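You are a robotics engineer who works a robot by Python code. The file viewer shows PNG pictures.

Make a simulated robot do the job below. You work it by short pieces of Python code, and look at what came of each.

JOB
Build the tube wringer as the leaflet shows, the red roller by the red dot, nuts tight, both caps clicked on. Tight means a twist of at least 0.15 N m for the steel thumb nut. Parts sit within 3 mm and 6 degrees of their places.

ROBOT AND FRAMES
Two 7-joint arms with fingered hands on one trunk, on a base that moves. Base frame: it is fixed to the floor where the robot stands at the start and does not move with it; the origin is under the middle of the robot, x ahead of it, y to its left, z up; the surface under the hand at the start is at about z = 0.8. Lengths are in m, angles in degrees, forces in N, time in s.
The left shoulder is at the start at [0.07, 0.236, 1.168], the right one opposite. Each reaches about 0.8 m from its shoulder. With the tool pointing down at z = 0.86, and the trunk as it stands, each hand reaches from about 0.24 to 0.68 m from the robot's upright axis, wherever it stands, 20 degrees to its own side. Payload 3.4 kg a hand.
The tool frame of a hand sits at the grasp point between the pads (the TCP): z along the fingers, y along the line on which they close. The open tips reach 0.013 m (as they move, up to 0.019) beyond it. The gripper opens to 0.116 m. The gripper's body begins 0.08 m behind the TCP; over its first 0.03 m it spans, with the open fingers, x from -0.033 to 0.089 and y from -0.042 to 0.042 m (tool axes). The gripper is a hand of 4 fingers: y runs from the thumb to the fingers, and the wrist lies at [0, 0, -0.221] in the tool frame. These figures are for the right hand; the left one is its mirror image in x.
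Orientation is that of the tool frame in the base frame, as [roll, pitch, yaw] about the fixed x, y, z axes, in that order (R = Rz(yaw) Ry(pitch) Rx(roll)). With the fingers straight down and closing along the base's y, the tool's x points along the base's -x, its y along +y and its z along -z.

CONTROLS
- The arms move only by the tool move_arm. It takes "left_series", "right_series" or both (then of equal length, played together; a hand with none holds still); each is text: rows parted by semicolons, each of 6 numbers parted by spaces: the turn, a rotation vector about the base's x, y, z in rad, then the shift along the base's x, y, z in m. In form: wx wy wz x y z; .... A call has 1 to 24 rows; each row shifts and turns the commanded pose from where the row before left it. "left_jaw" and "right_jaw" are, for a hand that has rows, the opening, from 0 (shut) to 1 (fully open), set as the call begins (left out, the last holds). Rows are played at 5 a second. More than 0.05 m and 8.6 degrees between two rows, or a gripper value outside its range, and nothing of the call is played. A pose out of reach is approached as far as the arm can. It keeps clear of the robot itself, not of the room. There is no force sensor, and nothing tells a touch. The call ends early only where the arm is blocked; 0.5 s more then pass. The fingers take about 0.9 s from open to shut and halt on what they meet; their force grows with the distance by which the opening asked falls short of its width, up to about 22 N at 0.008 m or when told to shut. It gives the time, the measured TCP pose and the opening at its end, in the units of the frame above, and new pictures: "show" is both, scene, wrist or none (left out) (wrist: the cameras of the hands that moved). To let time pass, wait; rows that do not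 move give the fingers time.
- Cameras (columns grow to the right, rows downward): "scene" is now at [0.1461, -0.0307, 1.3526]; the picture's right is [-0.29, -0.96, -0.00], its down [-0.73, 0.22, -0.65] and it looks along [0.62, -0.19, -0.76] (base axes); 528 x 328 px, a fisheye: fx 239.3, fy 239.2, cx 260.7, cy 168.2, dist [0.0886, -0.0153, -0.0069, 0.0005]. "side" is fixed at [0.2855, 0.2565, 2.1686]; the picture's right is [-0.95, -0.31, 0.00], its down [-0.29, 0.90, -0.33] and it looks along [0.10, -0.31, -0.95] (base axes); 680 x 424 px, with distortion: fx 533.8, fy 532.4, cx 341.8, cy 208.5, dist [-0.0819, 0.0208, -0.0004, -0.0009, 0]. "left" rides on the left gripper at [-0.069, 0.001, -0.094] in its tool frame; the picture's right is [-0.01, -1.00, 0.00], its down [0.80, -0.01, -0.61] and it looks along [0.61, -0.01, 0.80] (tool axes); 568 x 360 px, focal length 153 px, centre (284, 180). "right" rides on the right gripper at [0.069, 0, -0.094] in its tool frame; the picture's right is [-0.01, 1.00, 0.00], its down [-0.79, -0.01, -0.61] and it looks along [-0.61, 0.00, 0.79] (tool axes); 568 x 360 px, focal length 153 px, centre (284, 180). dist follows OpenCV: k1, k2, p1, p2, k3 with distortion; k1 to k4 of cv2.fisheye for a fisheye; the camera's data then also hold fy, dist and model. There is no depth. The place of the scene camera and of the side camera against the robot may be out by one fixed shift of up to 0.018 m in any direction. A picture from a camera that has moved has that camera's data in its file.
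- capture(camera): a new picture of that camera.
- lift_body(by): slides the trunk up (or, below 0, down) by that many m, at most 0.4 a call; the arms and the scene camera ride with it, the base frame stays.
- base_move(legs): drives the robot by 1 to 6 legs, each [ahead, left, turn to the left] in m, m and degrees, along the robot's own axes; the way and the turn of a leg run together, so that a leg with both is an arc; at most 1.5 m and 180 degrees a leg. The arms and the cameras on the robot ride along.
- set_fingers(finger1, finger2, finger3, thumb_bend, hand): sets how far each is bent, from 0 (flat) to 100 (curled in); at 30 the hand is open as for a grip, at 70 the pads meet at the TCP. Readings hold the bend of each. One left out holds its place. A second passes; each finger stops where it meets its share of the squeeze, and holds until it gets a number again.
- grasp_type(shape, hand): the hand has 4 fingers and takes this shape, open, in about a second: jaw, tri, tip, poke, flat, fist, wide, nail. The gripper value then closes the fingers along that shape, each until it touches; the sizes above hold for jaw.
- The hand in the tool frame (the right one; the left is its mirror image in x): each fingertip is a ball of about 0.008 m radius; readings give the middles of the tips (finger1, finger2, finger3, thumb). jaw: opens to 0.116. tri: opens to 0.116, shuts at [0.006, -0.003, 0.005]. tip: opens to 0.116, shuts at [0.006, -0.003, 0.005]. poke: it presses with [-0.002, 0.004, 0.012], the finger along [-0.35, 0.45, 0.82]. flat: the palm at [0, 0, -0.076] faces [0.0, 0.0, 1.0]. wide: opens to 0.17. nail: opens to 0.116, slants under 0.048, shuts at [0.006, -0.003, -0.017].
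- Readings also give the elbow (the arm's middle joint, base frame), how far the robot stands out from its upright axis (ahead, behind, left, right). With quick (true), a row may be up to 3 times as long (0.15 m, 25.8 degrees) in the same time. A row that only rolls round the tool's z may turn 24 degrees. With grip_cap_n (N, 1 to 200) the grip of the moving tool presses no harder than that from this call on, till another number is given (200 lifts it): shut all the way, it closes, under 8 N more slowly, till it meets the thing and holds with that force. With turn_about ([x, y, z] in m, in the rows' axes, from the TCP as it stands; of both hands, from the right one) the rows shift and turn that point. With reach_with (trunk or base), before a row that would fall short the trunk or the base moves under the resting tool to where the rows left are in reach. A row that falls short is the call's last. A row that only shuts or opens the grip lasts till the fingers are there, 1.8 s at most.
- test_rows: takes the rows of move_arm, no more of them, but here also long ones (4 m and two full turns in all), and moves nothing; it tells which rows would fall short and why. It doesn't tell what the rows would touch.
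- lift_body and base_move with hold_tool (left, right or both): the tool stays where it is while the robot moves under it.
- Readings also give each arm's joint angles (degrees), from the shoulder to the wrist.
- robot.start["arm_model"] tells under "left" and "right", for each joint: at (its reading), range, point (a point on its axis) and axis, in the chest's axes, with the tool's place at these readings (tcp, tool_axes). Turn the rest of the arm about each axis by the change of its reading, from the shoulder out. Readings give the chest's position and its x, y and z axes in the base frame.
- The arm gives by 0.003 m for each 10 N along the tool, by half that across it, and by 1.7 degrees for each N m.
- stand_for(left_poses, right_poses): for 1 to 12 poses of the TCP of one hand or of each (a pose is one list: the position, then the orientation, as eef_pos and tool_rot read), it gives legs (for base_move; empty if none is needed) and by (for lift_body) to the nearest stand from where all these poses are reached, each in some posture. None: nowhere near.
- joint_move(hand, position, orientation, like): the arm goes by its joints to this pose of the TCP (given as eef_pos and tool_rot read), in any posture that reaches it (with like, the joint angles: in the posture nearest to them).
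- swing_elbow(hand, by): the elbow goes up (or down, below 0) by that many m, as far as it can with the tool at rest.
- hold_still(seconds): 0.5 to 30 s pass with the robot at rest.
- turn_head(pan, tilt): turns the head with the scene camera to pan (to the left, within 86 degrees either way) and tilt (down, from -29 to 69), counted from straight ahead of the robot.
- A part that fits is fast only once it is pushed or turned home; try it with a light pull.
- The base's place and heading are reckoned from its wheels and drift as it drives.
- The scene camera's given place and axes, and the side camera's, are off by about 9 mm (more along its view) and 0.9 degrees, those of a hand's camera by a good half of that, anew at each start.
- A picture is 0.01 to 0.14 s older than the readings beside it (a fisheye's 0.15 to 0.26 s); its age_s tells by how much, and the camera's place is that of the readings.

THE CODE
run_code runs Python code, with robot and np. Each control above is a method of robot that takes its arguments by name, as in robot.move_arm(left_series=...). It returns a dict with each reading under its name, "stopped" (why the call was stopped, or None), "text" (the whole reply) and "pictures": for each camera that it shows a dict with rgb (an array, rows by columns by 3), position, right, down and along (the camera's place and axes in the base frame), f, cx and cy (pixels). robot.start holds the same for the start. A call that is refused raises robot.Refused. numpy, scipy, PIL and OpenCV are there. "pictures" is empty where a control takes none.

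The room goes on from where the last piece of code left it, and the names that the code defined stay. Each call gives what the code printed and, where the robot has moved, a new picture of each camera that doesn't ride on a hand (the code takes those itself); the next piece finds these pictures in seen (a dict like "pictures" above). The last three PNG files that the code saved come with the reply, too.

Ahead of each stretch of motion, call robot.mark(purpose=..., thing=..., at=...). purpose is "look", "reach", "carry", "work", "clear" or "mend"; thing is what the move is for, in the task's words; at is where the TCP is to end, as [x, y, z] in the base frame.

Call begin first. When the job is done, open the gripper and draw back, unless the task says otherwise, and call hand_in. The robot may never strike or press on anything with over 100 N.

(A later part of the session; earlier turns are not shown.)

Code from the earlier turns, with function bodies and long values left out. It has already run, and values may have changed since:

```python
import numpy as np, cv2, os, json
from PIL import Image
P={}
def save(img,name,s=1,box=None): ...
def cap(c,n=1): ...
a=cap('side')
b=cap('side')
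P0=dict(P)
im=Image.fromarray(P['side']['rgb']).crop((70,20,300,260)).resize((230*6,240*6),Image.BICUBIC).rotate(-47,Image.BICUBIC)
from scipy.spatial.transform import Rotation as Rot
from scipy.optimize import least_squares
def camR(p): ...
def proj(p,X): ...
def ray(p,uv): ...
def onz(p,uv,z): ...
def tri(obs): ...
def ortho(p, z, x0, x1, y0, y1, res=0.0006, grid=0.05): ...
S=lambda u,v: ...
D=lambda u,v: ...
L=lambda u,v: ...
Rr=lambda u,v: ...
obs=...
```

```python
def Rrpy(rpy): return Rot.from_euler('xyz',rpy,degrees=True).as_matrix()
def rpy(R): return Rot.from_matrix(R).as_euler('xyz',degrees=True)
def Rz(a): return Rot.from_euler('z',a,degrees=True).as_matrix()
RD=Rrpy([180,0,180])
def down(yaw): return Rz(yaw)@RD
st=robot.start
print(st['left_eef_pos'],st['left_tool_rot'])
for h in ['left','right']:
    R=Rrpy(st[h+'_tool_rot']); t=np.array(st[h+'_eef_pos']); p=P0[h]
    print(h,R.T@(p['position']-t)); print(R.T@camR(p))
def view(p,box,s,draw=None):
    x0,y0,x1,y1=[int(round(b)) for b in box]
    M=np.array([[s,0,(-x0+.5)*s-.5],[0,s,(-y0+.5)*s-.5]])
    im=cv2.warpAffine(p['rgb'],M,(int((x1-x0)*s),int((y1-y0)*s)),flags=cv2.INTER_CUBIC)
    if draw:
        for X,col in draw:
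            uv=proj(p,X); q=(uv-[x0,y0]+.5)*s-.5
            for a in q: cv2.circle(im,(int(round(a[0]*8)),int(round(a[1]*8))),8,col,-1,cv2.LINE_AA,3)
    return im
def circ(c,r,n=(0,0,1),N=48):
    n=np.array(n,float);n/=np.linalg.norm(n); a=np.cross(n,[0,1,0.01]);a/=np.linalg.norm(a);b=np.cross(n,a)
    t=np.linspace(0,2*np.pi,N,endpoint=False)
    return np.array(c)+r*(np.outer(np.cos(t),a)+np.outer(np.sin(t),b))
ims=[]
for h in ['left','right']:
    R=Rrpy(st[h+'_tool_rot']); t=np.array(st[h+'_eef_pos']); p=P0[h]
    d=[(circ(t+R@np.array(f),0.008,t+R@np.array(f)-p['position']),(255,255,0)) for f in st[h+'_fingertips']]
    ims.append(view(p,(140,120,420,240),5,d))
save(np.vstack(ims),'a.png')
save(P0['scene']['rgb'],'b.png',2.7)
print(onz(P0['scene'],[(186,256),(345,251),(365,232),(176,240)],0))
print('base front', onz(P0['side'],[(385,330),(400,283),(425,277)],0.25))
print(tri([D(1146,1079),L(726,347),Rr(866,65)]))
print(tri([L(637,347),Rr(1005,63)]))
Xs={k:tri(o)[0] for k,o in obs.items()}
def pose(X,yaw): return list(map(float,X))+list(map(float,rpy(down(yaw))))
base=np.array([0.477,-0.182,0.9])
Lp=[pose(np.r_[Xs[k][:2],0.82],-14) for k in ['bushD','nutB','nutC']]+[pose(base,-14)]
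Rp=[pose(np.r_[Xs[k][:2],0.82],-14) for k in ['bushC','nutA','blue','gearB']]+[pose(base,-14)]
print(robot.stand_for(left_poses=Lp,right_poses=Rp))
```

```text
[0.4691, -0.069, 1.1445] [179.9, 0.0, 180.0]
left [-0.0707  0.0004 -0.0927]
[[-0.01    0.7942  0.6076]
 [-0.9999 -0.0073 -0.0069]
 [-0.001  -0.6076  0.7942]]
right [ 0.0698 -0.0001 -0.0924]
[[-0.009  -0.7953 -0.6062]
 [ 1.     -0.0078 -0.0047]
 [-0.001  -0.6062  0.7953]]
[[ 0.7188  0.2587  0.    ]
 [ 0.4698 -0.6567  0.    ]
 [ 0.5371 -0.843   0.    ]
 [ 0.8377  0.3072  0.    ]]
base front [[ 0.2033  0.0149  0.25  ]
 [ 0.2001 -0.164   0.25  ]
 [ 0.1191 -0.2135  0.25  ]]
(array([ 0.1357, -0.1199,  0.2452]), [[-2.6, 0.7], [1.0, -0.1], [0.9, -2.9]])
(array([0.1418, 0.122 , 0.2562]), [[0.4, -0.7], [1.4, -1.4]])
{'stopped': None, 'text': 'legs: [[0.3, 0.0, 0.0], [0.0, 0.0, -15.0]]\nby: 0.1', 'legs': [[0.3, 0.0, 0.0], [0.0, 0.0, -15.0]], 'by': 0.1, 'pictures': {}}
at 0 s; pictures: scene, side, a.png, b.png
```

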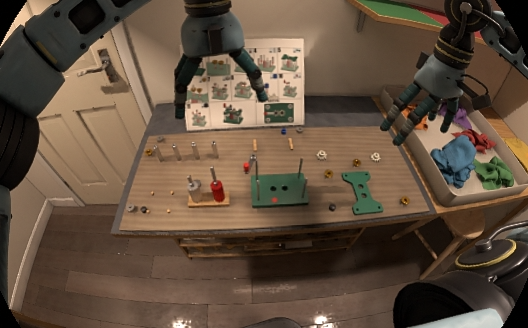

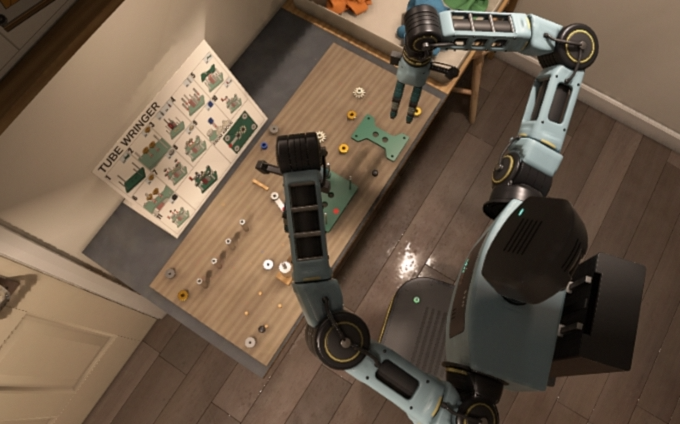

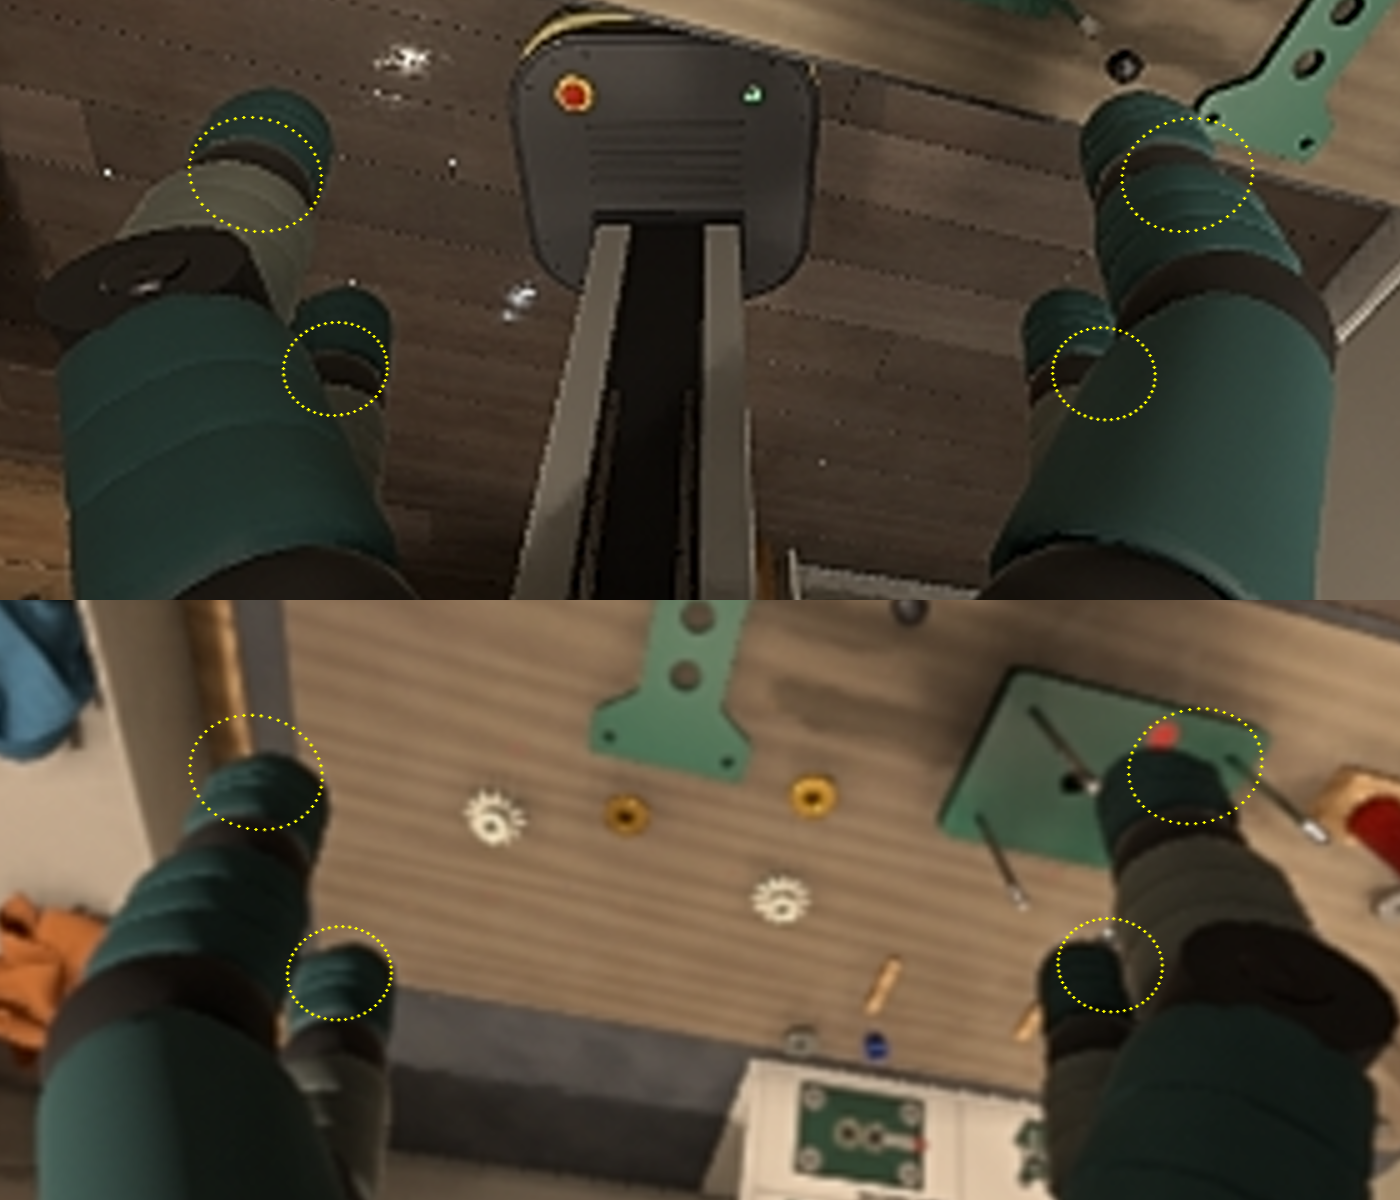

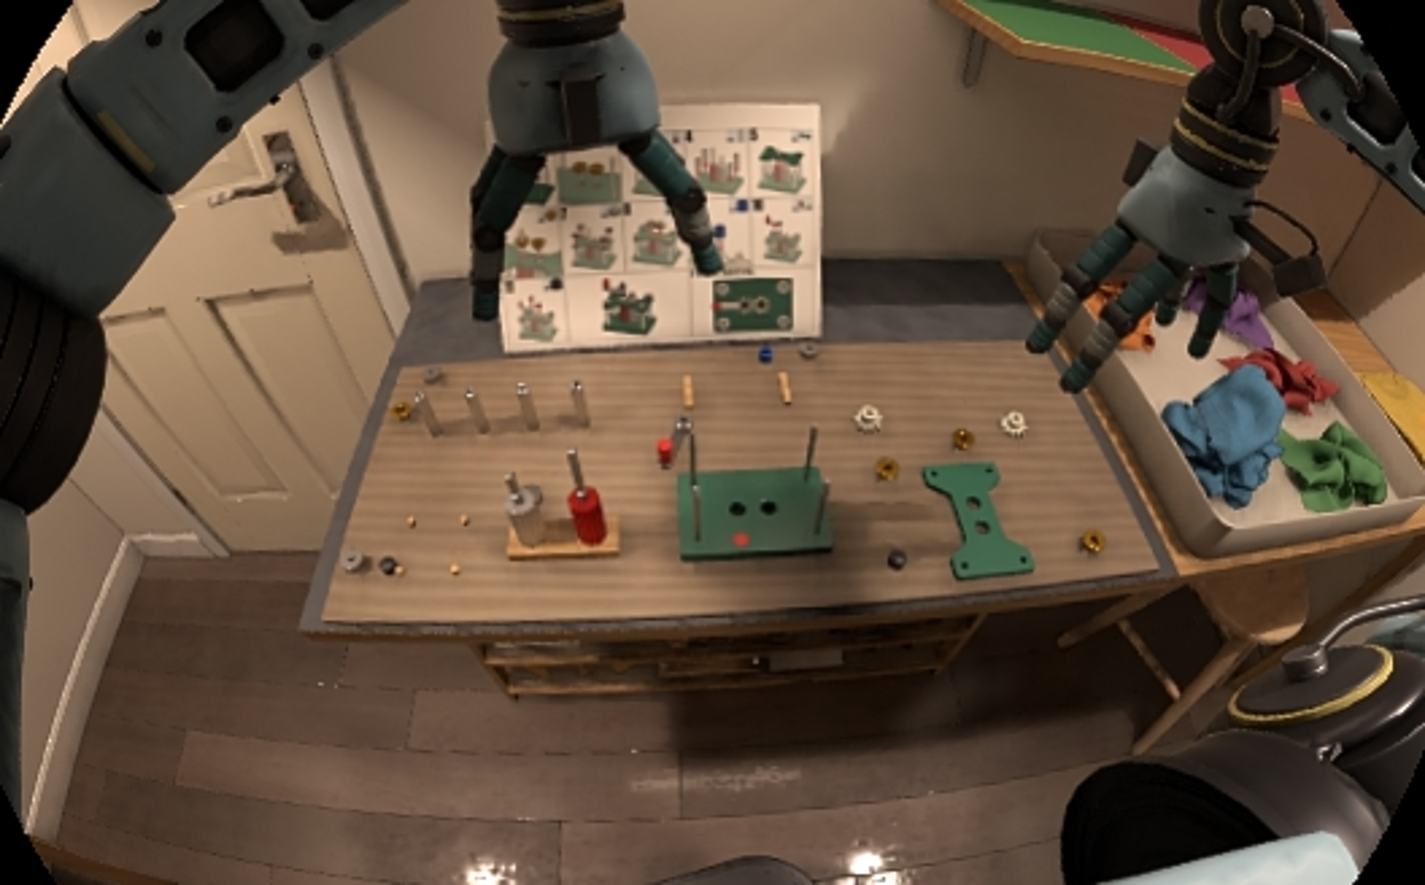

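```python
AM=robot.start['arm_model']
def fk(h,q,full=False):
    m=AM[h]; R=np.eye(3); t=np.zeros(3); pts=[];axs=[]
    for i in range(7):
        a=np.array(m['axis'][i]);a=a/np.linalg.norm(a); p=np.array(m['point'][i])
        pts.append(R@p+t); axs.append(R@a)
        Ri=Rot.from_rotvec(a*np.radians(q[i]-m['at'][i])).as_matrix()
        t=R@(p-Ri@p)+t; R=R@Ri
    T=np.array(m['tool_axes']).T
    u,s,vt=np.linalg.svd(T);T=u@vt
    if full: return R@np.array(m['tcp'])+t,R@T,np.array(pts),np.array(axs)
    return R@np.array(m['tcp'])+t,R@T
def ik(h,X,R,q0,w=0.02):
    lo,hi=np.array(AM[h]['range']).T; q0=np.clip(q0,lo+1.1,hi-1.1)
    def f(q):
        p,Rq=fk(h,q)
        return np.r_[(p-X)*1000,Rot.from_matrix(Rq@R.T).as_rotvec()*200,w*(q-q0)]
    r=least_squares(f,q0,bounds=(lo+1,hi-1),max_nfev=60)
    return r.x,np.linalg.norm(r.fun[:6])
TA=-13.7
def tab(X): return Rz(-TA)@np.asarray(X)
for d,dz in [(0.14,0),(0.17,0),(0.2,0),(0.17,-0.05),(0.17,0.05)]:
    print('---',d,dz)
    for h,ks in [('left',['bushD','nutB','nutC','sp1','redtop','B0','B1']),('right',['bushC','nutA','blue','gearB','capA','B0','B1'])]:
        out=[]
        for k in ks:
            X={'B0':np.r_[base[:2],0.83],'B1':np.r_[base[:2],1.02]}.get(k)
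            if X is None: X=np.r_[Xs[k][:2],0.82 if k not in('sp1','redtop') else 0.9]
            Xc=tab(X)-[d,-0.05,1.168+dz]
            q0=np.array([60,50,-50,70,-70,90,0]) if h=='left' else np.array([60,50,50,70,-70,90,90])
            q0=np.array(AM[h]['at'])
            q,e=ik(h,Xc,down(0),q0)
            print(h,k,Xc.round(3),q.round(0),round(e,1))
```

```text
--- 0.14 0
left bushD [ 0.537  0.386 -0.348] [ 80.  53. -99.  69. -90.  73. -74.] 0.0
left nutB [ 0.597  0.359 -0.348] [ 78.  35. -95.  43. -88.  75. -82.] 0.0
left nutC [ 0.33   0.389 -0.348] [  83.   93. -108.  123. -104.   69.  -58.] 0.0
left sp1 [ 0.502  0.158 -0.268] [ 89.  38. -97.  92. -91.  83. -36.] 0.0
left redtop [ 0.354  0.141 -0.268] [ 90.  50. -99. 128. -96.  83. -12.] 0.0
left B0 [ 0.367 -0.014 -0.338] [  82.   15. -103.  102. -101.   77.   -1.] 0.0
left B1 [ 0.367 -0.014 -0.148] [100.  16. -86. 105. -79.  94.  -1.] 0.0
right bushC [ 0.305 -0.378 -0.348] [   2.  103.  -36.  128. -100.   56.  127.] 0.0
right nutA [ 0.612 -0.119 -0.348] [  69.    3.  -62.   32. -123.   85.  115.] 0.1
right blue [ 0.605 -0.064 -0.348] [  71.   -7.  -63.   21. -123.   83.  116.] 0.2
right gearB [ 0.474 -0.346 -0.348] [  37.   55.  -42.   93. -117.   92.  114.] 0.0
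right capA [ 0.308 -0.155 -0.348] [  24.   47.  -52.  133. -131.  103.  156.] 0.0
right B0 [ 0.367 -0.014 -0.338] [-65. 146.  47. 125. -87.  41. 171.] 84.2
right B1 [ 0.367 -0.014 -0.148] [-65. 146.  79. 119. -70.  76. 171.] 36.7
--- 0.17 0
left bushD [ 0.507  0.386 -0.348] [  82.   59. -101.   79.  -91.   71.  -69.] 0.0
left nutB [ 0.567  0.359 -0.348] [ 79.  44. -97.  59. -89.  74. -75.] 0.0
left nutC [ 0.3    0.389 -0.348] [  82.   99. -109.  128. -106.   68.  -58.] 0.0
left sp1 [ 0.472  0.158 -0.268] [ 89.  42. -97. 100. -92.  83. -32.] 0.0
left redtop [ 0.324  0.141 -0.268] [  90.   52. -100.  134.  -97.   83.   -7.] 0.0
left B0 [ 0.337 -0.014 -0.338] [  82.   15. -104.  108. -103.   77.    5.] 0.0
left B1 [ 0.337 -0.014 -0.148] [100.  17. -86. 111. -78.  93.   5.] 0.0
right bushC [ 0.275 -0.378 -0.348] [   6.  109.  -44.  133. -102.   50.  129.] 0.0
right nutA [ 0.582 -0.119 -0.348] [  62.   12.  -61.   53. -125.   90.  124.] 0.0
right blue [ 0.575 -0.064 -0.348] [-65. 146.  42. 102. -76.  36. 146.] 124.5
right gearB [ 0.444 -0.346 -0.348] [  30.   60.  -39.  101. -115.   91.  118.] 0.0
right capA [ 0.278 -0.155 -0.348] [  20.   49.  -52.  139. -133.  103.  159.] 0.0
right B0 [ 0.337 -0.014 -0.338] [-65. 146.  47. 128. -86.  42. 171.] 82.2
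right B1 [ 0.337 -0.014 -0.148] [-65. 146.  80. 121. -68.  76. 171.] 36.4
--- 0.2 0
left bushD [ 0.477  0.386 -0.348] [  83.   65. -103.   89.  -93.   71.  -66.] 0.0
left nutB [ 0.537  0.359 -0.348] [ 81.  52. -99.  72. -91.  73. -69.] 0.0
left nutC [ 0.27   0.389 -0.348] [  80.  105. -109.  133. -109.   67.  -59.] 0.0
left sp1 [ 0.442  0.158 -0.268] [ 89.  45. -98. 108. -93.  83. -27.] 0.0
left redtop [ 0.294  0.141 -0.268] [  90.   53. -101.  140.  -99.   83.   -2.] 0.0
left B0 [ 0.307 -0.014 -0.338] [  81.   15. -105.  113. -104.   78.   11.] 0.0
left B1 [ 0.307 -0.014 -0.148] [101.  17. -85. 116. -77.  92.  10.] 0.0
right bushC [ 0.245 -0.378 -0.348] [   9.  114.  -52.  138. -105.   44.  131.] 0.0
right nutA [ 0.552 -0.119 -0.348] [-65. 146.  40. 100. -74.  39. 142.] 86.5
right blue [ 0.545 -0.064 -0.348] [-65. 146.  43. 104. -78.  37. 149.] 110.8
right gearB [ 0.414 -0.346 -0.348] [  24.   66.  -35.  108. -114.   88.  120.] 0.0
right capA [ 0.248 -0.155 -0.348] [  17.   51.  -54.  143. -136.  103.  162.] 3.1
right B0 [ 0.307 -0.014 -0.338] [-65. 146.  47. 130. -85.  42. 171.] 82.6
right B1 [ 0.307 -0.014 -0.148] [-58. 146.  75. 126. -62.  71. 171.] 40.0
--- 0.17 -0.05
left bushD [ 0.507  0.386 -0.298] [ 86.  62. -99.  83. -90.  78. -69.] 0.0
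left nutB [ 0.567  0.359 -0.298] [ 85.  47. -96.  64. -89.  80. -73.] 0.0
left nutC [ 0.3    0.389 -0.298] [  87.  104. -104.  132. -101.   77.  -60.] 0.0
left sp1 [ 0.472  0.158 -0.218] [ 93.  42. -93. 101. -88.  89. -32.] 0.0
left redtop [ 0.324  0.141 -0.218] [ 94.  53. -94. 135. -88.  88.  -8.] 0.0
left B0 [ 0.337 -0.014 -0.288] [ 87.  16. -99. 111. -96.  82.   6.] 0.0
left B1 [ 0.337 -0.014 -0.098] [105.  16. -81. 107. -72.  98.   4.] 0.0
right bushC [ 0.275 -0.378 -0.298] [ 15. 117. -45. 137. -91.  52. 123.] 0.0
right nutA [ 0.582 -0.119 -0.298] [-65. 146.  46.  94. -71.  46. 138.] 81.1
right blue [ 0.575 -0.064 -0.298] [-65. 146.  48.  99. -74.  43. 144.] 104.3
right gearB [ 0.444 -0.346 -0.298] [  35.   62.  -36.  104. -111.   97.  119.] 0.0
right capA [ 0.278 -0.155 -0.298] [  28.   49.  -50.  143. -123.  109.  164.] 0.7
right B0 [ 0.337 -0.014 -0.288] [-65. 146.  56. 127. -81.  51. 171.] 62.8
right B1 [ 0.337 -0.014 -0.098] [-59. 146.  83. 119. -61.  80. 171.] 34.8
--- 0.17 0.05
left bushD [ 0.507  0.386 -0.398] [  76.   56. -102.   74.  -91.   65.  -71.] 0.0
left nutB [ 0.567  0.359 -0.398] [ 74.  40. -97.  52. -89.  69. -77.] 0.0
left nutC [ 0.3    0.389 -0.398] [  77.   93. -114.  122. -111.   60.  -55.] 0.0
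left sp1 [ 0.472  0.158 -0.318] [  85.   40. -101.   98.  -96.   77.  -32.] 0.0
left redtop [ 0.324  0.141 -0.318] [  85.   50. -106.  131. -105.   78.   -7.] 0.0
left B0 [ 0.337 -0.014 -0.388] [  77.   14. -108.  103. -108.   73.    4.] 0.0
left B1 [ 0.337 -0.014 -0.198] [ 96.  17. -91. 112. -85.  89.   5.] 0.0
right bushC [ 0.275 -0.378 -0.398] [  -3.  100.  -41.  127. -111.   49.  132.] 0.0
right nutA [ 0.582 -0.119 -0.398] [  60.    9.  -62.   44. -126.   83.  120.] 0.1
right blue [ 0.575 -0.064 -0.398] [  62.    0.  -64.   38. -127.   82.  124.] 0.1
right gearB [ 0.444 -0.346 -0.398] [  28.   57.  -41.   95. -119.   85.  116.] 0.0
right capA [ 0.278 -0.155 -0.398] [  14.   48.  -54.  132. -141.   96.  155.] 0.0
right B0 [ 0.337 -0.014 -0.388] [  35.   18.  -67.  108. -140.  103.  163.] 0.0
right B1 [ 0.337 -0.014 -0.198] [-65. 146.  72. 124. -72.  68. 171.] 41.4
at 0 s; pictures: none, as the robot has not moved
```

```python
LOG=[]
ST=dict(robot.start)
SHOTS={}
def upd(r):
    global ST
    for k,v in r.items():
        if k not in('pictures','text'): ST[k]=v
    if r.get('stopped'): print('STOPPED:',r['stopped'])
    return r
def shot(name,c,n=3):
    p=cap(c,n); p['cam']=c; p['st']={k:v for k,v in ST.items() if k not in('pictures','arm_model','text')}
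    SHOTS[name]=p; return p
for c in P0:
    p=dict(P0[c]); p['cam']=c; p['st']={k:v for k,v in ST.items() if k not in('pictures','arm_model','text')}; SHOTS[c[:2]+'0']=p
robot.mark(purpose='reach',thing='brass bushing',at=[0.39,-0.53,1.107])
r=upd(robot.base_move(legs=[[0.157,-0.039,-13.7]]))
print(r['text'])
for c in ['scene','side','left','right']: shot(c[:2]+'1',c,4)
save(SHOTS['le1']['rgb'],'l.png',2.5)
save(SHOTS['ri1']['rgb'],'r.png',2.5)
save(SHOTS['sc1']['rgb'],'s.png',2.7)
```

```text
time: 2.3
left_eef_pos: [0.5918, -0.2356, 1.1451]
left_tool_rot: [179.9, -0.1, 166.2]
left_gripper_width: 0.1159
left_shape: jaw
left_bend: [30.0, 30.0, 30.0, 30.0]
left_fingertips: [[-0.0185, 0.0657, 0.0045], [0.0191, 0.0659, 0.0051], [0.0194, -0.0669, 0.0055], [-0.0193, -0.0665, 0.0052]]
left_joint angles: [111.1, -5.4, -80.8, 55.8, -75.9, 107.3, -24.9]
left_elbow: [0.5074, 0.0444, 1.2723]
right_eef_pos: [0.3927, -0.5277, 1.107]
right_tool_rot: [-180.0, -0.1, 166.4]
right_gripper_width: 0.1157
right_shape: jaw
right_bend: [30.0, 30.0, 30.0, 30.0]
right_fingertips: [[0.019, 0.0659, 0.0049], [-0.019, 0.0656, 0.0055], [-0.019, -0.0665, 0.0049], [0.0193, -0.0662, 0.0049]]
right_joint angles: [22.4, 111.2, -3.1, 115.8, -63.2, 98.9, 113.1]
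right_elbow: [0.0953, -0.5479, 1.2693]
trunk travel left (down, up): [-0.675, 0.265]
robot x, y, heading: [0.1527, -0.0573, -13.8]
stands out: [0.564, 0.263, 0.292, 0.566]
chest position: [0.1541, -0.0599, 1.1684]
chest axes: [[0.9713, -0.238, -0.0017], [0.238, 0.9713, 0.0013], [0.0014, -0.0017, 1.0]]
head pan, tilt: [-16.9, 49.6]
at 2 s; pictures: scene, side, l.png, r.png, s.png
```

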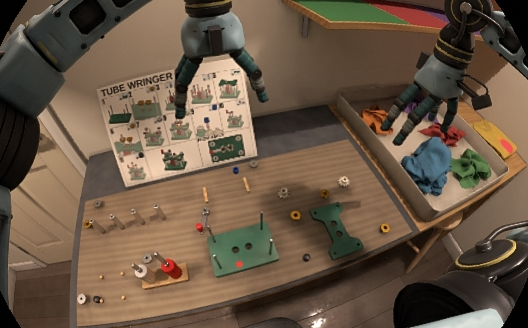

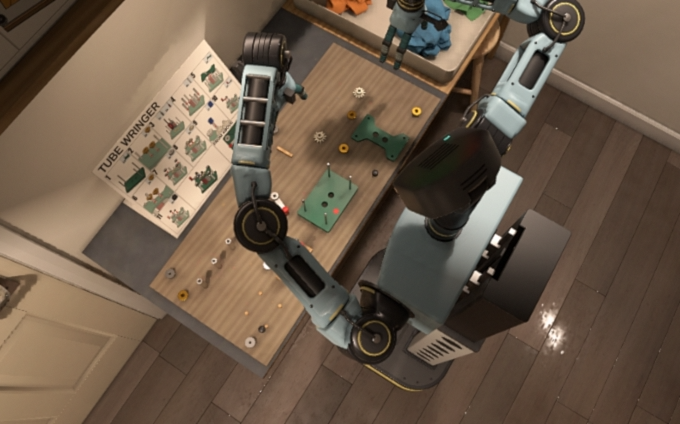

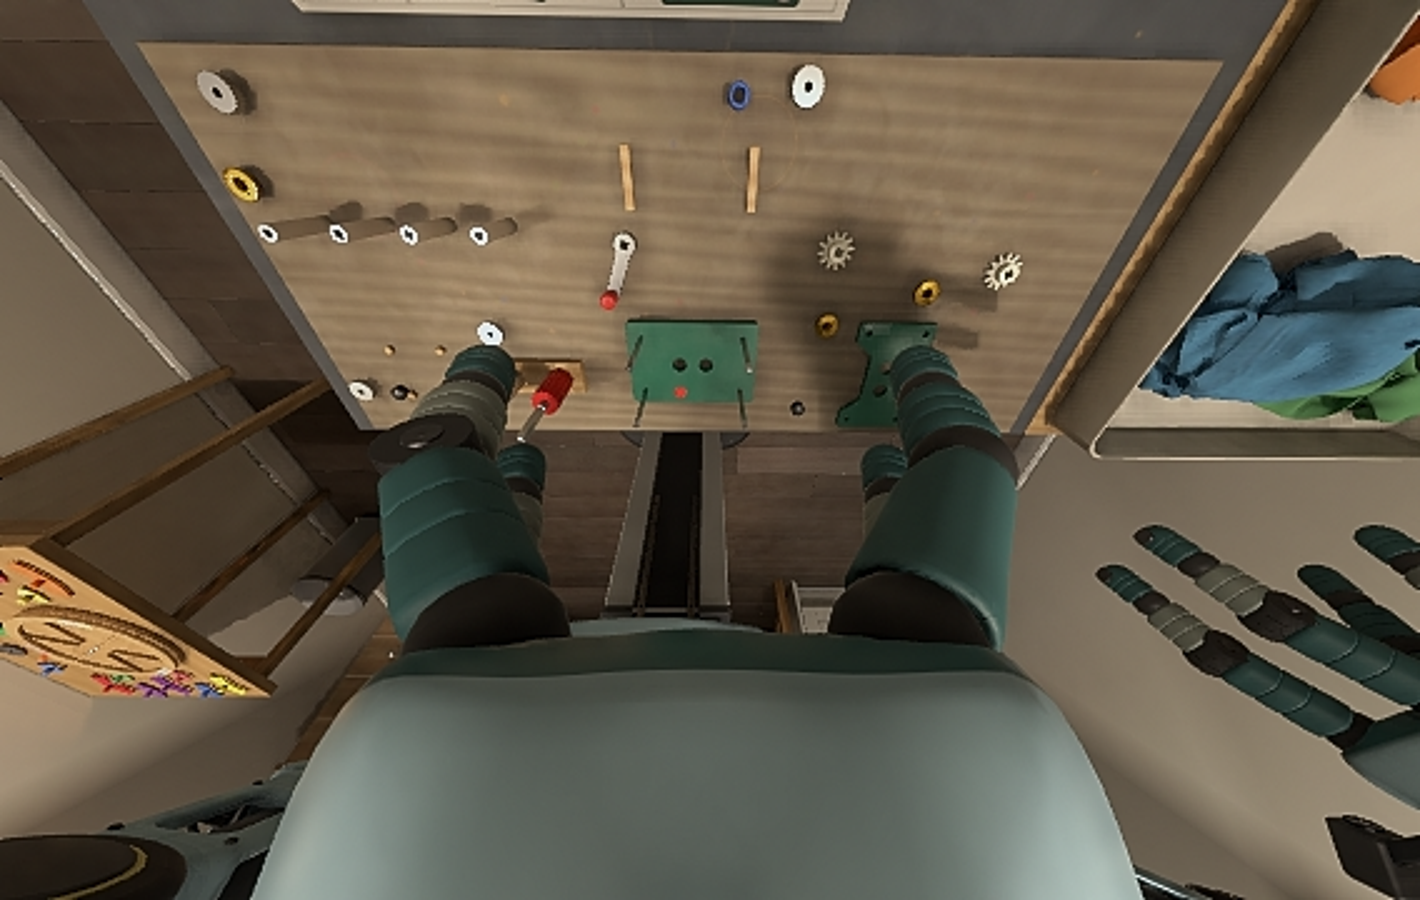

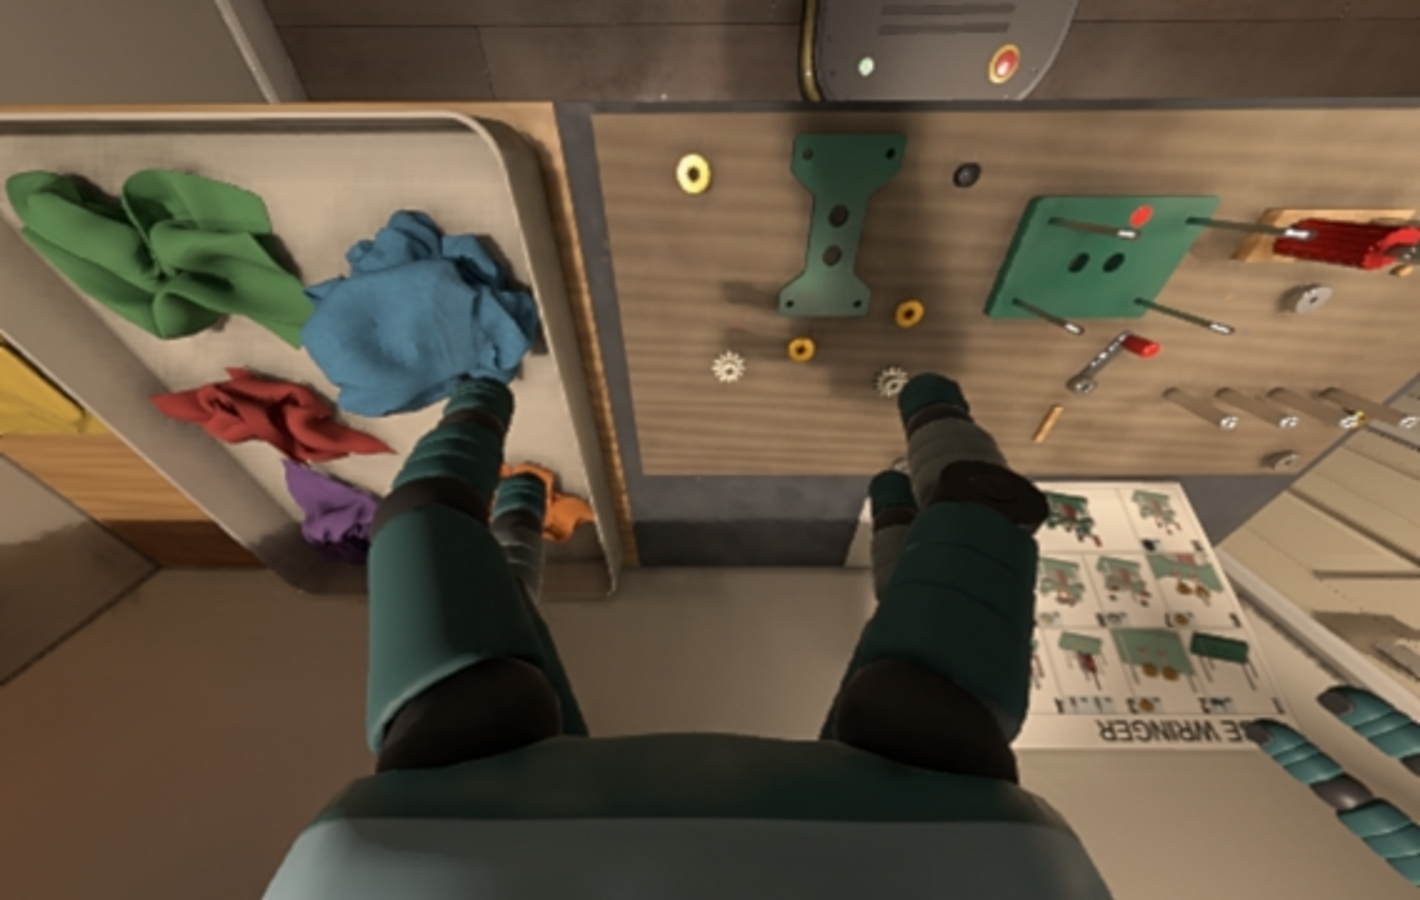

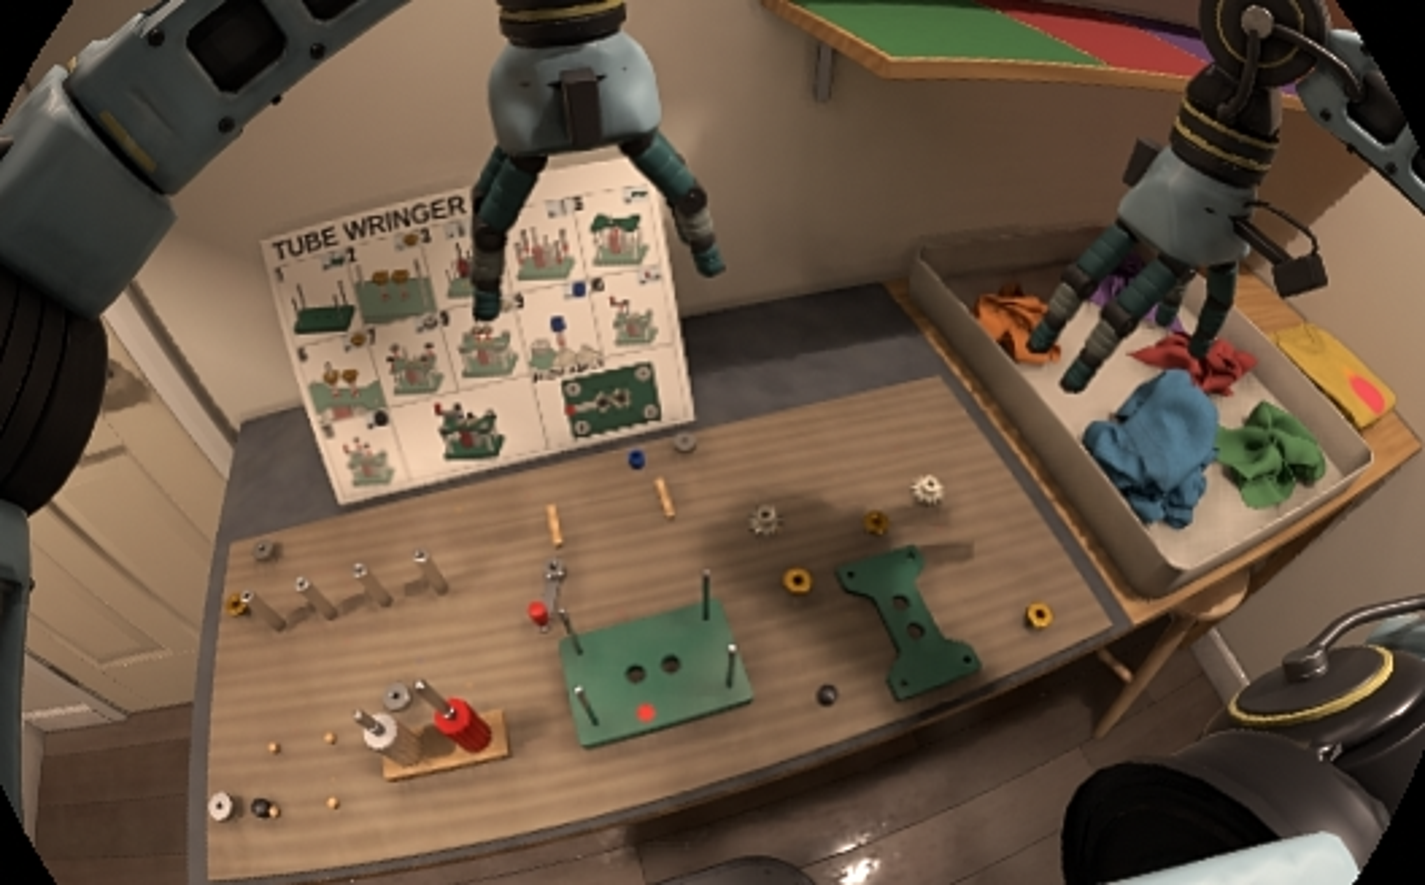

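```python
for n in ['le0','le1','ri0','ri1']:
    p=SHOTS[n];h=p['cam'];R=Rrpy(p['st'][h+'_tool_rot']); t=np.array(p['st'][h+'_eef_pos'])
    print(n,R.T@(p['position']-t),Rot.from_matrix(R.T@camR(p)).as_euler('xyz',degrees=True))
OBS={}  # (shot,pt)->(uv,sigma)
def addobs(sh,pt,uv,sig=0.5): OBS[(sh,pt)]=(np.array(uv,float),sig)
for k,o in obs.items():
    for p,uv in o:
        for c in P0:
            if p is P0[c]: addobs(c[:2]+'0',k,uv)
def clicks(sh,s,d,org=(0,0),sig=0.5):
    for k,(u,v) in d.items(): addobs(sh,k,[org[0]+(u+.5)/s-.5,org[1]+(v+.5)/s-.5],sig)
clicks('le1',2.5,dict(dot=(681,392),bushA=(827,326),bushB=(927,293),bushD=(240,185),gearA=(837,251),gearB=(1008,274),capA=(797,409),capB=(399,392),nutA=(808,87),nutB=(217,92),nutC=(361,391),nutD=(490,334),blue=(738,96),sp1=(479,236),sp2=(408,235),sp3=(339,234),sp4=(267,234),crankhub=(624,245),knob=(608,301),plate_c1=(870,333),plate_c2=(924,334),holeL=(679,365),holeR=(706,365),matFL=(137,42),matFR=(1222,61)))
clicks('ri1',2.5,dict(dot=(1141,215),bushA=(909,314),bushB=(801,349),bushC=(693,174),gearB=(729,371),capA=(967,174),nutD=(1313,299),nutB=(1285,460),sp1=(1230,423),sp2=(1290,422),sp3=(1349,422),crankhub=(1084,385),knob=(1151,349),plate_c1=(857,303),plate_c2=(790,303),plate_c3=(807,154),plate_c4=(890,153),plate_h1=(833,256),plate_h2=(838,215),holeL=(1114,262),holeR=(1079,262),matNR=(594,114),matFR=(643,475)))
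clicks('sc1',2.7,dict(dot=(646,713),bushA=(797,579),bushB=(876,520),bushC=(1039,614),gearB=(929,486),gearA=(766,517),capA=(827,693),capB=(259,807),nutA=(685,440),nutB=(263,549),nutC=(220,806),nutD=(397,694),blue=(636,457),sp1=(421,555),sp2=(359,568),sp3=(302,582),sp4=(247,596),crankhub=(556,569),knob=(537,610),plate_c1=(850,574),plate_c2=(910,555),plate_c3=(968,660),plate_c4=(903,682),plate_h1=(900,602),plate_h2=(915,631),holeL=(635,674),holeR=(670,664),matFL=(231,542),matFR=(940,378),matNR=(1113,624)))
clicks('si0',4,dict(matFL=(80,1025),matFR=(817,52),matNR=(1243,272),matNL=(546,1345)),org=(130,30))
clicks('sc0',4,dict(matFL=(196,464),matNR=(1317,764),matNL=(79,838)),org=(100,20))
clicks('ri0',2.5,dict(matNR=(479,166)))
clicks('le0',2.5,dict(matNL=(374,229),matNR=(1086,405)))
for k in [('sc0','holeL'),('sc0','holeR')]: pass
CAL={c:np.zeros(8) for c in ['scene','side','left','right']}  # dt(3, cam frame) drot(3) df k
DRIFT=np.zeros(3); PERT={}; PTS={}
def corr(p,cal=None,pert=None,drift=None):
    cal=CAL[p['cam']] if cal is None else cal
    R=camR(p); t=np.array(p['position'],float)
    t=t+R@cal[:3]; R=R@Rot.from_rotvec(cal[3:6]).as_matrix()
    if pert is not None:
        # turn about a point near the wrist
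        R=Rot.from_rotvec(pert[3:]).as_matrix()@R; t=t+pert[:3]
    if drift is not None:
        Q=Rz(np.degrees(drift[2])); t=Q@t+[drift[0],drift[1],0]; R=Q@R
    q=dict(p); q.update(position=t,right=R[:,0],down=R[:,1],along=R[:,2],f=p['f']*(1+cal[6]))
    if 'fy' in p: q['fy']=p['fy']*(1+cal[6])
    return q
def C(n):
    p=SHOTS[n]
    return corr(p,None,PERT.get(n),DRIFT if n.endswith('0') and len(n)==3 and p['cam']!='side' else None)
EXTRA=[]
def bundle(verbose=True,loss='soft_l1'):
    global DRIFT
    cnt={}
    for (s,k) in OBS: cnt.setdefault(k,[]).append(s)
    pts=[k for k in cnt if len(cnt[k])>=2 or k in PTS]
    for k in pts:
        if k not in PTS: PTS[k]=tri([(C(s),OBS[(s,k)][0]) for s in cnt[k]])[0]
    shots=sorted({s for (s,k) in OBS if k in pts})
    cams=list(CAL)
    pi={k:i for i,k in enumerate(pts)}
    by={s:[k for k in pts if (s,k) in OBS] for s in shots}
    UV={s:np.array([OBS[(s,k)][0] for k in by[s]]) for s in shots}
    SG={s:np.array([OBS[(s,k)][1] for k in by[s]])[:,None] for s in shots}
    ID={s:[pi[k] for k in by[s]] for s in shots}
    x0=np.r_[np.concatenate([CAL[c] for c in cams]),DRIFT,np.concatenate([PERT.get(s,np.zeros(6)) for s in shots]),np.concatenate([PTS[k] for k in pts])]
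    def un(x):
        cal={c:x[8*i:8*i+8] for i,c in enumerate(cams)}; dr=x[32:35]
        pe={s:x[35+6*i:41+6*i] for i,s in enumerate(shots)}
        X=x[35+6*len(shots):].reshape(-1,3); return cal,dr,pe,X
    def f(x):
        cal,dr,pe,X=un(x); out=[]
        for s in shots:
            p=SHOTS[s]; q=corr(p,cal[p['cam']],pe[s],dr if s in('sc0','le0','ri0') else None)
            e=((proj(q,X[ID[s]])-UV[s])/SG[s]).ravel()
            out.append(np.sign(e)*np.sqrt(2*(np.sqrt(1+e*e/2)-1)*2))
            k=0.1 if p['cam']=='side' else 1
            out.append(pe[s]/np.r_[[0.0004*k]*3,[0.0012*k]*3])
        for c in cams:
            sg=np.r_[[0.004]*3,[0.007]*3,0.003,1] if c in('left','right') else np.r_[[0.015]*3,[0.015]*3,0.004,1]
            out.append(cal[c]/sg)
        out.append(dr/[0.005,0.005,0.01])
        Pd={k:X[i] for k,i in pi.items()}
        for g in EXTRA: out.append(np.atleast_1d(g(Pd,cal,pe)))
        return np.concatenate(out)
    r=least_squares(f,x0,x_scale=0.001,max_nfev=25)
    cal,dr,pe,X=un(r.x)
    for c in cams: CAL[c]=cal[c].copy()
    DRIFT=dr.copy()
    for s in shots: PERT[s]=pe[s].copy()
    for k in pts: PTS[k]=X[pi[k]].copy()
    sd=np.sqrt(np.diag(np.linalg.pinv(r.jac.T@r.jac)))
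    if verbose:
        for i,c in enumerate(cams): print(c,'t',(CAL[c][:3]*1000).round(1),'r',np.degrees(CAL[c][3:6]).round(2),'f',CAL[c][6].round(4),'sd',(sd[8*i:8*i+3]*1000).round(1),np.degrees(sd[8*i+3:8*i+6]).round(2))
        print('drift',DRIFT)
        for s in shots:
            e=proj(C(s),np.array([PTS[k] for k in by[s]]))-UV[s]
            n=np.linalg.norm(e,axis=1)
            print(s,len(n),'med %.2f'%np.median(n),'pert',(PERT[s][:3]*1000).round(1),np.degrees(PERT[s][3:]).round(2),[(k,round(float(a),1)) for k,a,sg in zip(by[s],n,SG[s][:,0]) if a>3*sg])
    return {k:sd[35+6*len(shots)+3*pi[k]:][:3] for k in pts}
sd=bundle()
for k in PTS: print(k,PTS[k],(sd[k]*1000).round(1))
```

```text
le0 [-0.0707  0.0004 -0.0927] [-37.4167   0.0589 -90.5705]
le1 [-0.0697  0.0002 -0.0934] [-37.2894  -0.0244 -90.5932]
ri0 [ 0.0698 -0.0001 -0.0924] [-37.3169   0.0546  90.5171]
ri1 [ 0.0697  0.0007 -0.0931] [-37.3737   0.0705  90.6361]
scene t [ 7.6  4.  -0.8] r [-0.57  0.02  0.37] f 0.0002 sd [3.4 3.6 4.4] [0.22 0.25 0.25]
side t [ 8.9 11.  16.3] r [ 0.21 -0.63 -0.18] f 0.001 sd [ 7.7  7.7 10.5] [0.29 0.31 0.26]
left t [ 0.7 -0.5 -6.1] r [0.12 0.37 0.27] f -0.0014 sd [3.1 3.1 3.1] [0.24 0.22 0.23]
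right t [ 1.6 -4.2  0.6] r [ 0.02 -0.25 -0.27] f -0.0005 sd [3.3 3.1 3. ] [0.25 0.23 0.24]
drift [-0.0035  0.0006 -0.0006]
le0 28 med 0.36 pert [0.1 0.  0.2] [-0.02 -0.   -0.02] [('matNR', 3.2)]
le1 25 med 0.29 pert [-0.  -0.  -0.1] [ 0.   -0.    0.02] []
ri0 22 med 0.38 pert [-0.1 -0.  -0. ] [-0.02 -0.01  0.03] []
ri1 23 med 0.20 pert [ 0.  0. -0.] [ 0.01  0.   -0.03] []
sc0 36 med 0.31 pert [-0.   0.   0.1] [ 0.    0.   -0.01] []
sc1 30 med 0.34 pert [ 0.  -0.  -0.1] [0. 0. 0.] []
si0 31 med 0.20 pert [-0.  0. -0.] [-0. -0.  0.] []
dot [ 0.4472 -0.1667  0.8182] [3.4 3.6 5. ]
bushA [ 0.4876 -0.3494  0.8131] [3.3 3.1 5.1]
bushB [ 0.4995 -0.4569  0.8125] [3.3 3.3 5.2]
bushC [ 0.3274 -0.5262  0.8122] [3.6 3.6 5.5]
bushD [0.7441 0.168  0.8142] [4.8 6.  5.7]
gearA [ 0.5629 -0.3647  0.8142] [3.4 3.2 5.1]
gearB [ 0.5021 -0.5356  0.8166] [3.4 3.5 5.2]
capA [ 0.3832 -0.3081  0.809 ] [3.4 3.2 5.1]
capB [0.524  0.1822 0.8119] [4.1 5.9 5.5]
nutA [ 0.6918 -0.3447  0.8133] [3.9 3.3 5.3]
nutB [0.7991 0.1274 0.8128] [5.1 5.7 5.6]
nutC [0.5386 0.2222 0.8145] [4.2 6.2 5.5]
nutD [0.5667 0.0241 0.8143] [3.8 4.7 5.2]
blue [ 0.6991 -0.2883  0.814 ] [4.  3.3 5.3]
sp1 [ 0.658  -0.0495  0.8674] [3.9 4.3 4.8]
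sp2 [0.6727 0.0092 0.8678] [4.1 4.7 4.9]
sp3 [0.6869 0.0676 0.8668] [4.2 5.1 5. ]
sp4 [0.7012 0.1265 0.8669] [4.4 5.5 5.1]
crankhub [ 0.6171 -0.157   0.813 ] [3.7 3.7 5.1]
knob [ 0.5732 -0.1246  0.8333] [3.6 3.8 5. ]
redtop [ 0.4969 -0.0296  0.9427] [3.4 4.3 4.2]
greytop [0.5115 0.028  0.9144] [3.6 4.7 4.5]
plate_h1 [ 0.4167 -0.4193  0.811 ] [3.3 3.2 5.2]
plate_h2 [ 0.3862 -0.4126  0.8103] [3.4 3.2 5.2]
plate_c1 [ 0.4659 -0.398   0.8096] [3.3 3.1 5.1]
plate_c2 [ 0.4502 -0.4618  0.8103] [3.3 3.3 5.2]
plate_c3 [ 0.3366 -0.4343  0.8098] [3.5 3.3 5.3]
plate_c4 [ 0.3531 -0.3698  0.811 ] [3.4 3.2 5.2]
holeL [ 0.4824 -0.1753  0.8183] [3.4 3.6 5. ]
holeR [ 0.4751 -0.2055  0.8177] [3.3 3.4 5. ]
studFL [ 0.5245 -0.1424  0.8953] [3.4 3.7 4.8]
studFR [ 0.4966 -0.2547  0.8996] [3.2 3.2 4.5]
studNL [ 0.4602 -0.1264  0.8976] [3.3 3.7 4.5]
studNR [ 0.4328 -0.2375  0.8996] [3.3 3.3 4.5]
matFL [0.8406 0.1729 0.8003] [5.4 6.1 5.9]
matFR [ 0.6299 -0.6841  0.7979] [3.9 4.7 5.7]
matNR [ 0.2719 -0.5933  0.799 ] [3.9 4.1 6. ]
matNL [0.4827 0.2624 0.802 ] [4.3 6.6 5.8]
at 2 s; pictures: none, as the robot has not moved
```

```python
def zoom(n,X,half=14,s=8,draw=None):
    p=C(n) if isinstance(n,str) else n
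    uv=proj(p,X)[0]; u,v=int(round(uv[0])),int(round(uv[1]))
    return view(p,(u-half,v-half,u+half,v+half),s,draw)
rows=[]
for k in ['bushA','bushC','bushD','nutB','nutC','gearB','blue','capA']:
    rows.append(np.hstack([zoom(n,PTS[k],12,7) for n in ['sc0','sc1','si0','le0','le1','ri0','ri1']]))
save(np.vstack(rows),'a.png')
rows=[]
for X in [PTS['redtop']-[0,-0.03,0.07],PTS['crankhub']+[-0.02,0.015,0],PTS['holeL']+[0,-0.015,0.03]]:
    rows.append(np.hstack([zoom(n,X,45,4) for n in ['sc0','sc1','le0','ri1']]))
save(np.vstack(rows),'b.png')
# leaflet rectified
cs={}
cs['TL']=tri([(C('si0'),np.array([93.5,171.5])),(C('sc1'),np.array([262,241])/2.7-.3)])
cs['BL']=tri([(C('si0'),np.array([177,237.5])),(C('sc1'),np.array([340,505])/2.7-.3)])
cs['BR']=tri([(C('si0'),np.array([267.3,118.3])),(C('sc1'),np.array([694,421])/2.7-.3)])
cs['TR']=tri([(C('si0'),np.array([204,39.5])),(C('sc0'),np.array([303.3,38]))])
print(cs)
print('shelf',tri([(C('sc0'),np.array([1020,55])/2.7),(C('sc1'),np.array([885,77])/2.7)]))
```

```text
{'TL': (array([ 0.9672, -0.0071,  1.0593]), [[-0.0, -0.2], [-0.1, 0.2]]), 'BL': (array([0.825 , 0.0316, 0.7992]), [[0.1, 0.3], [0.1, -0.2]]), 'BR': (array([ 0.7254, -0.3763,  0.7979]), [[-0.1, 0.3], [0.2, -0.2]]), 'TR': (array([ 0.8682, -0.4117,  1.0605]), [[0.0, -0.0], [-0.0, 0.0]])}
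shelf (array([ 0.6473, -0.511 ,  1.1925]), [[-0.4, 0.2], [0.5, -0.3]])
at 2 s; pictures: a.png, b.png
```

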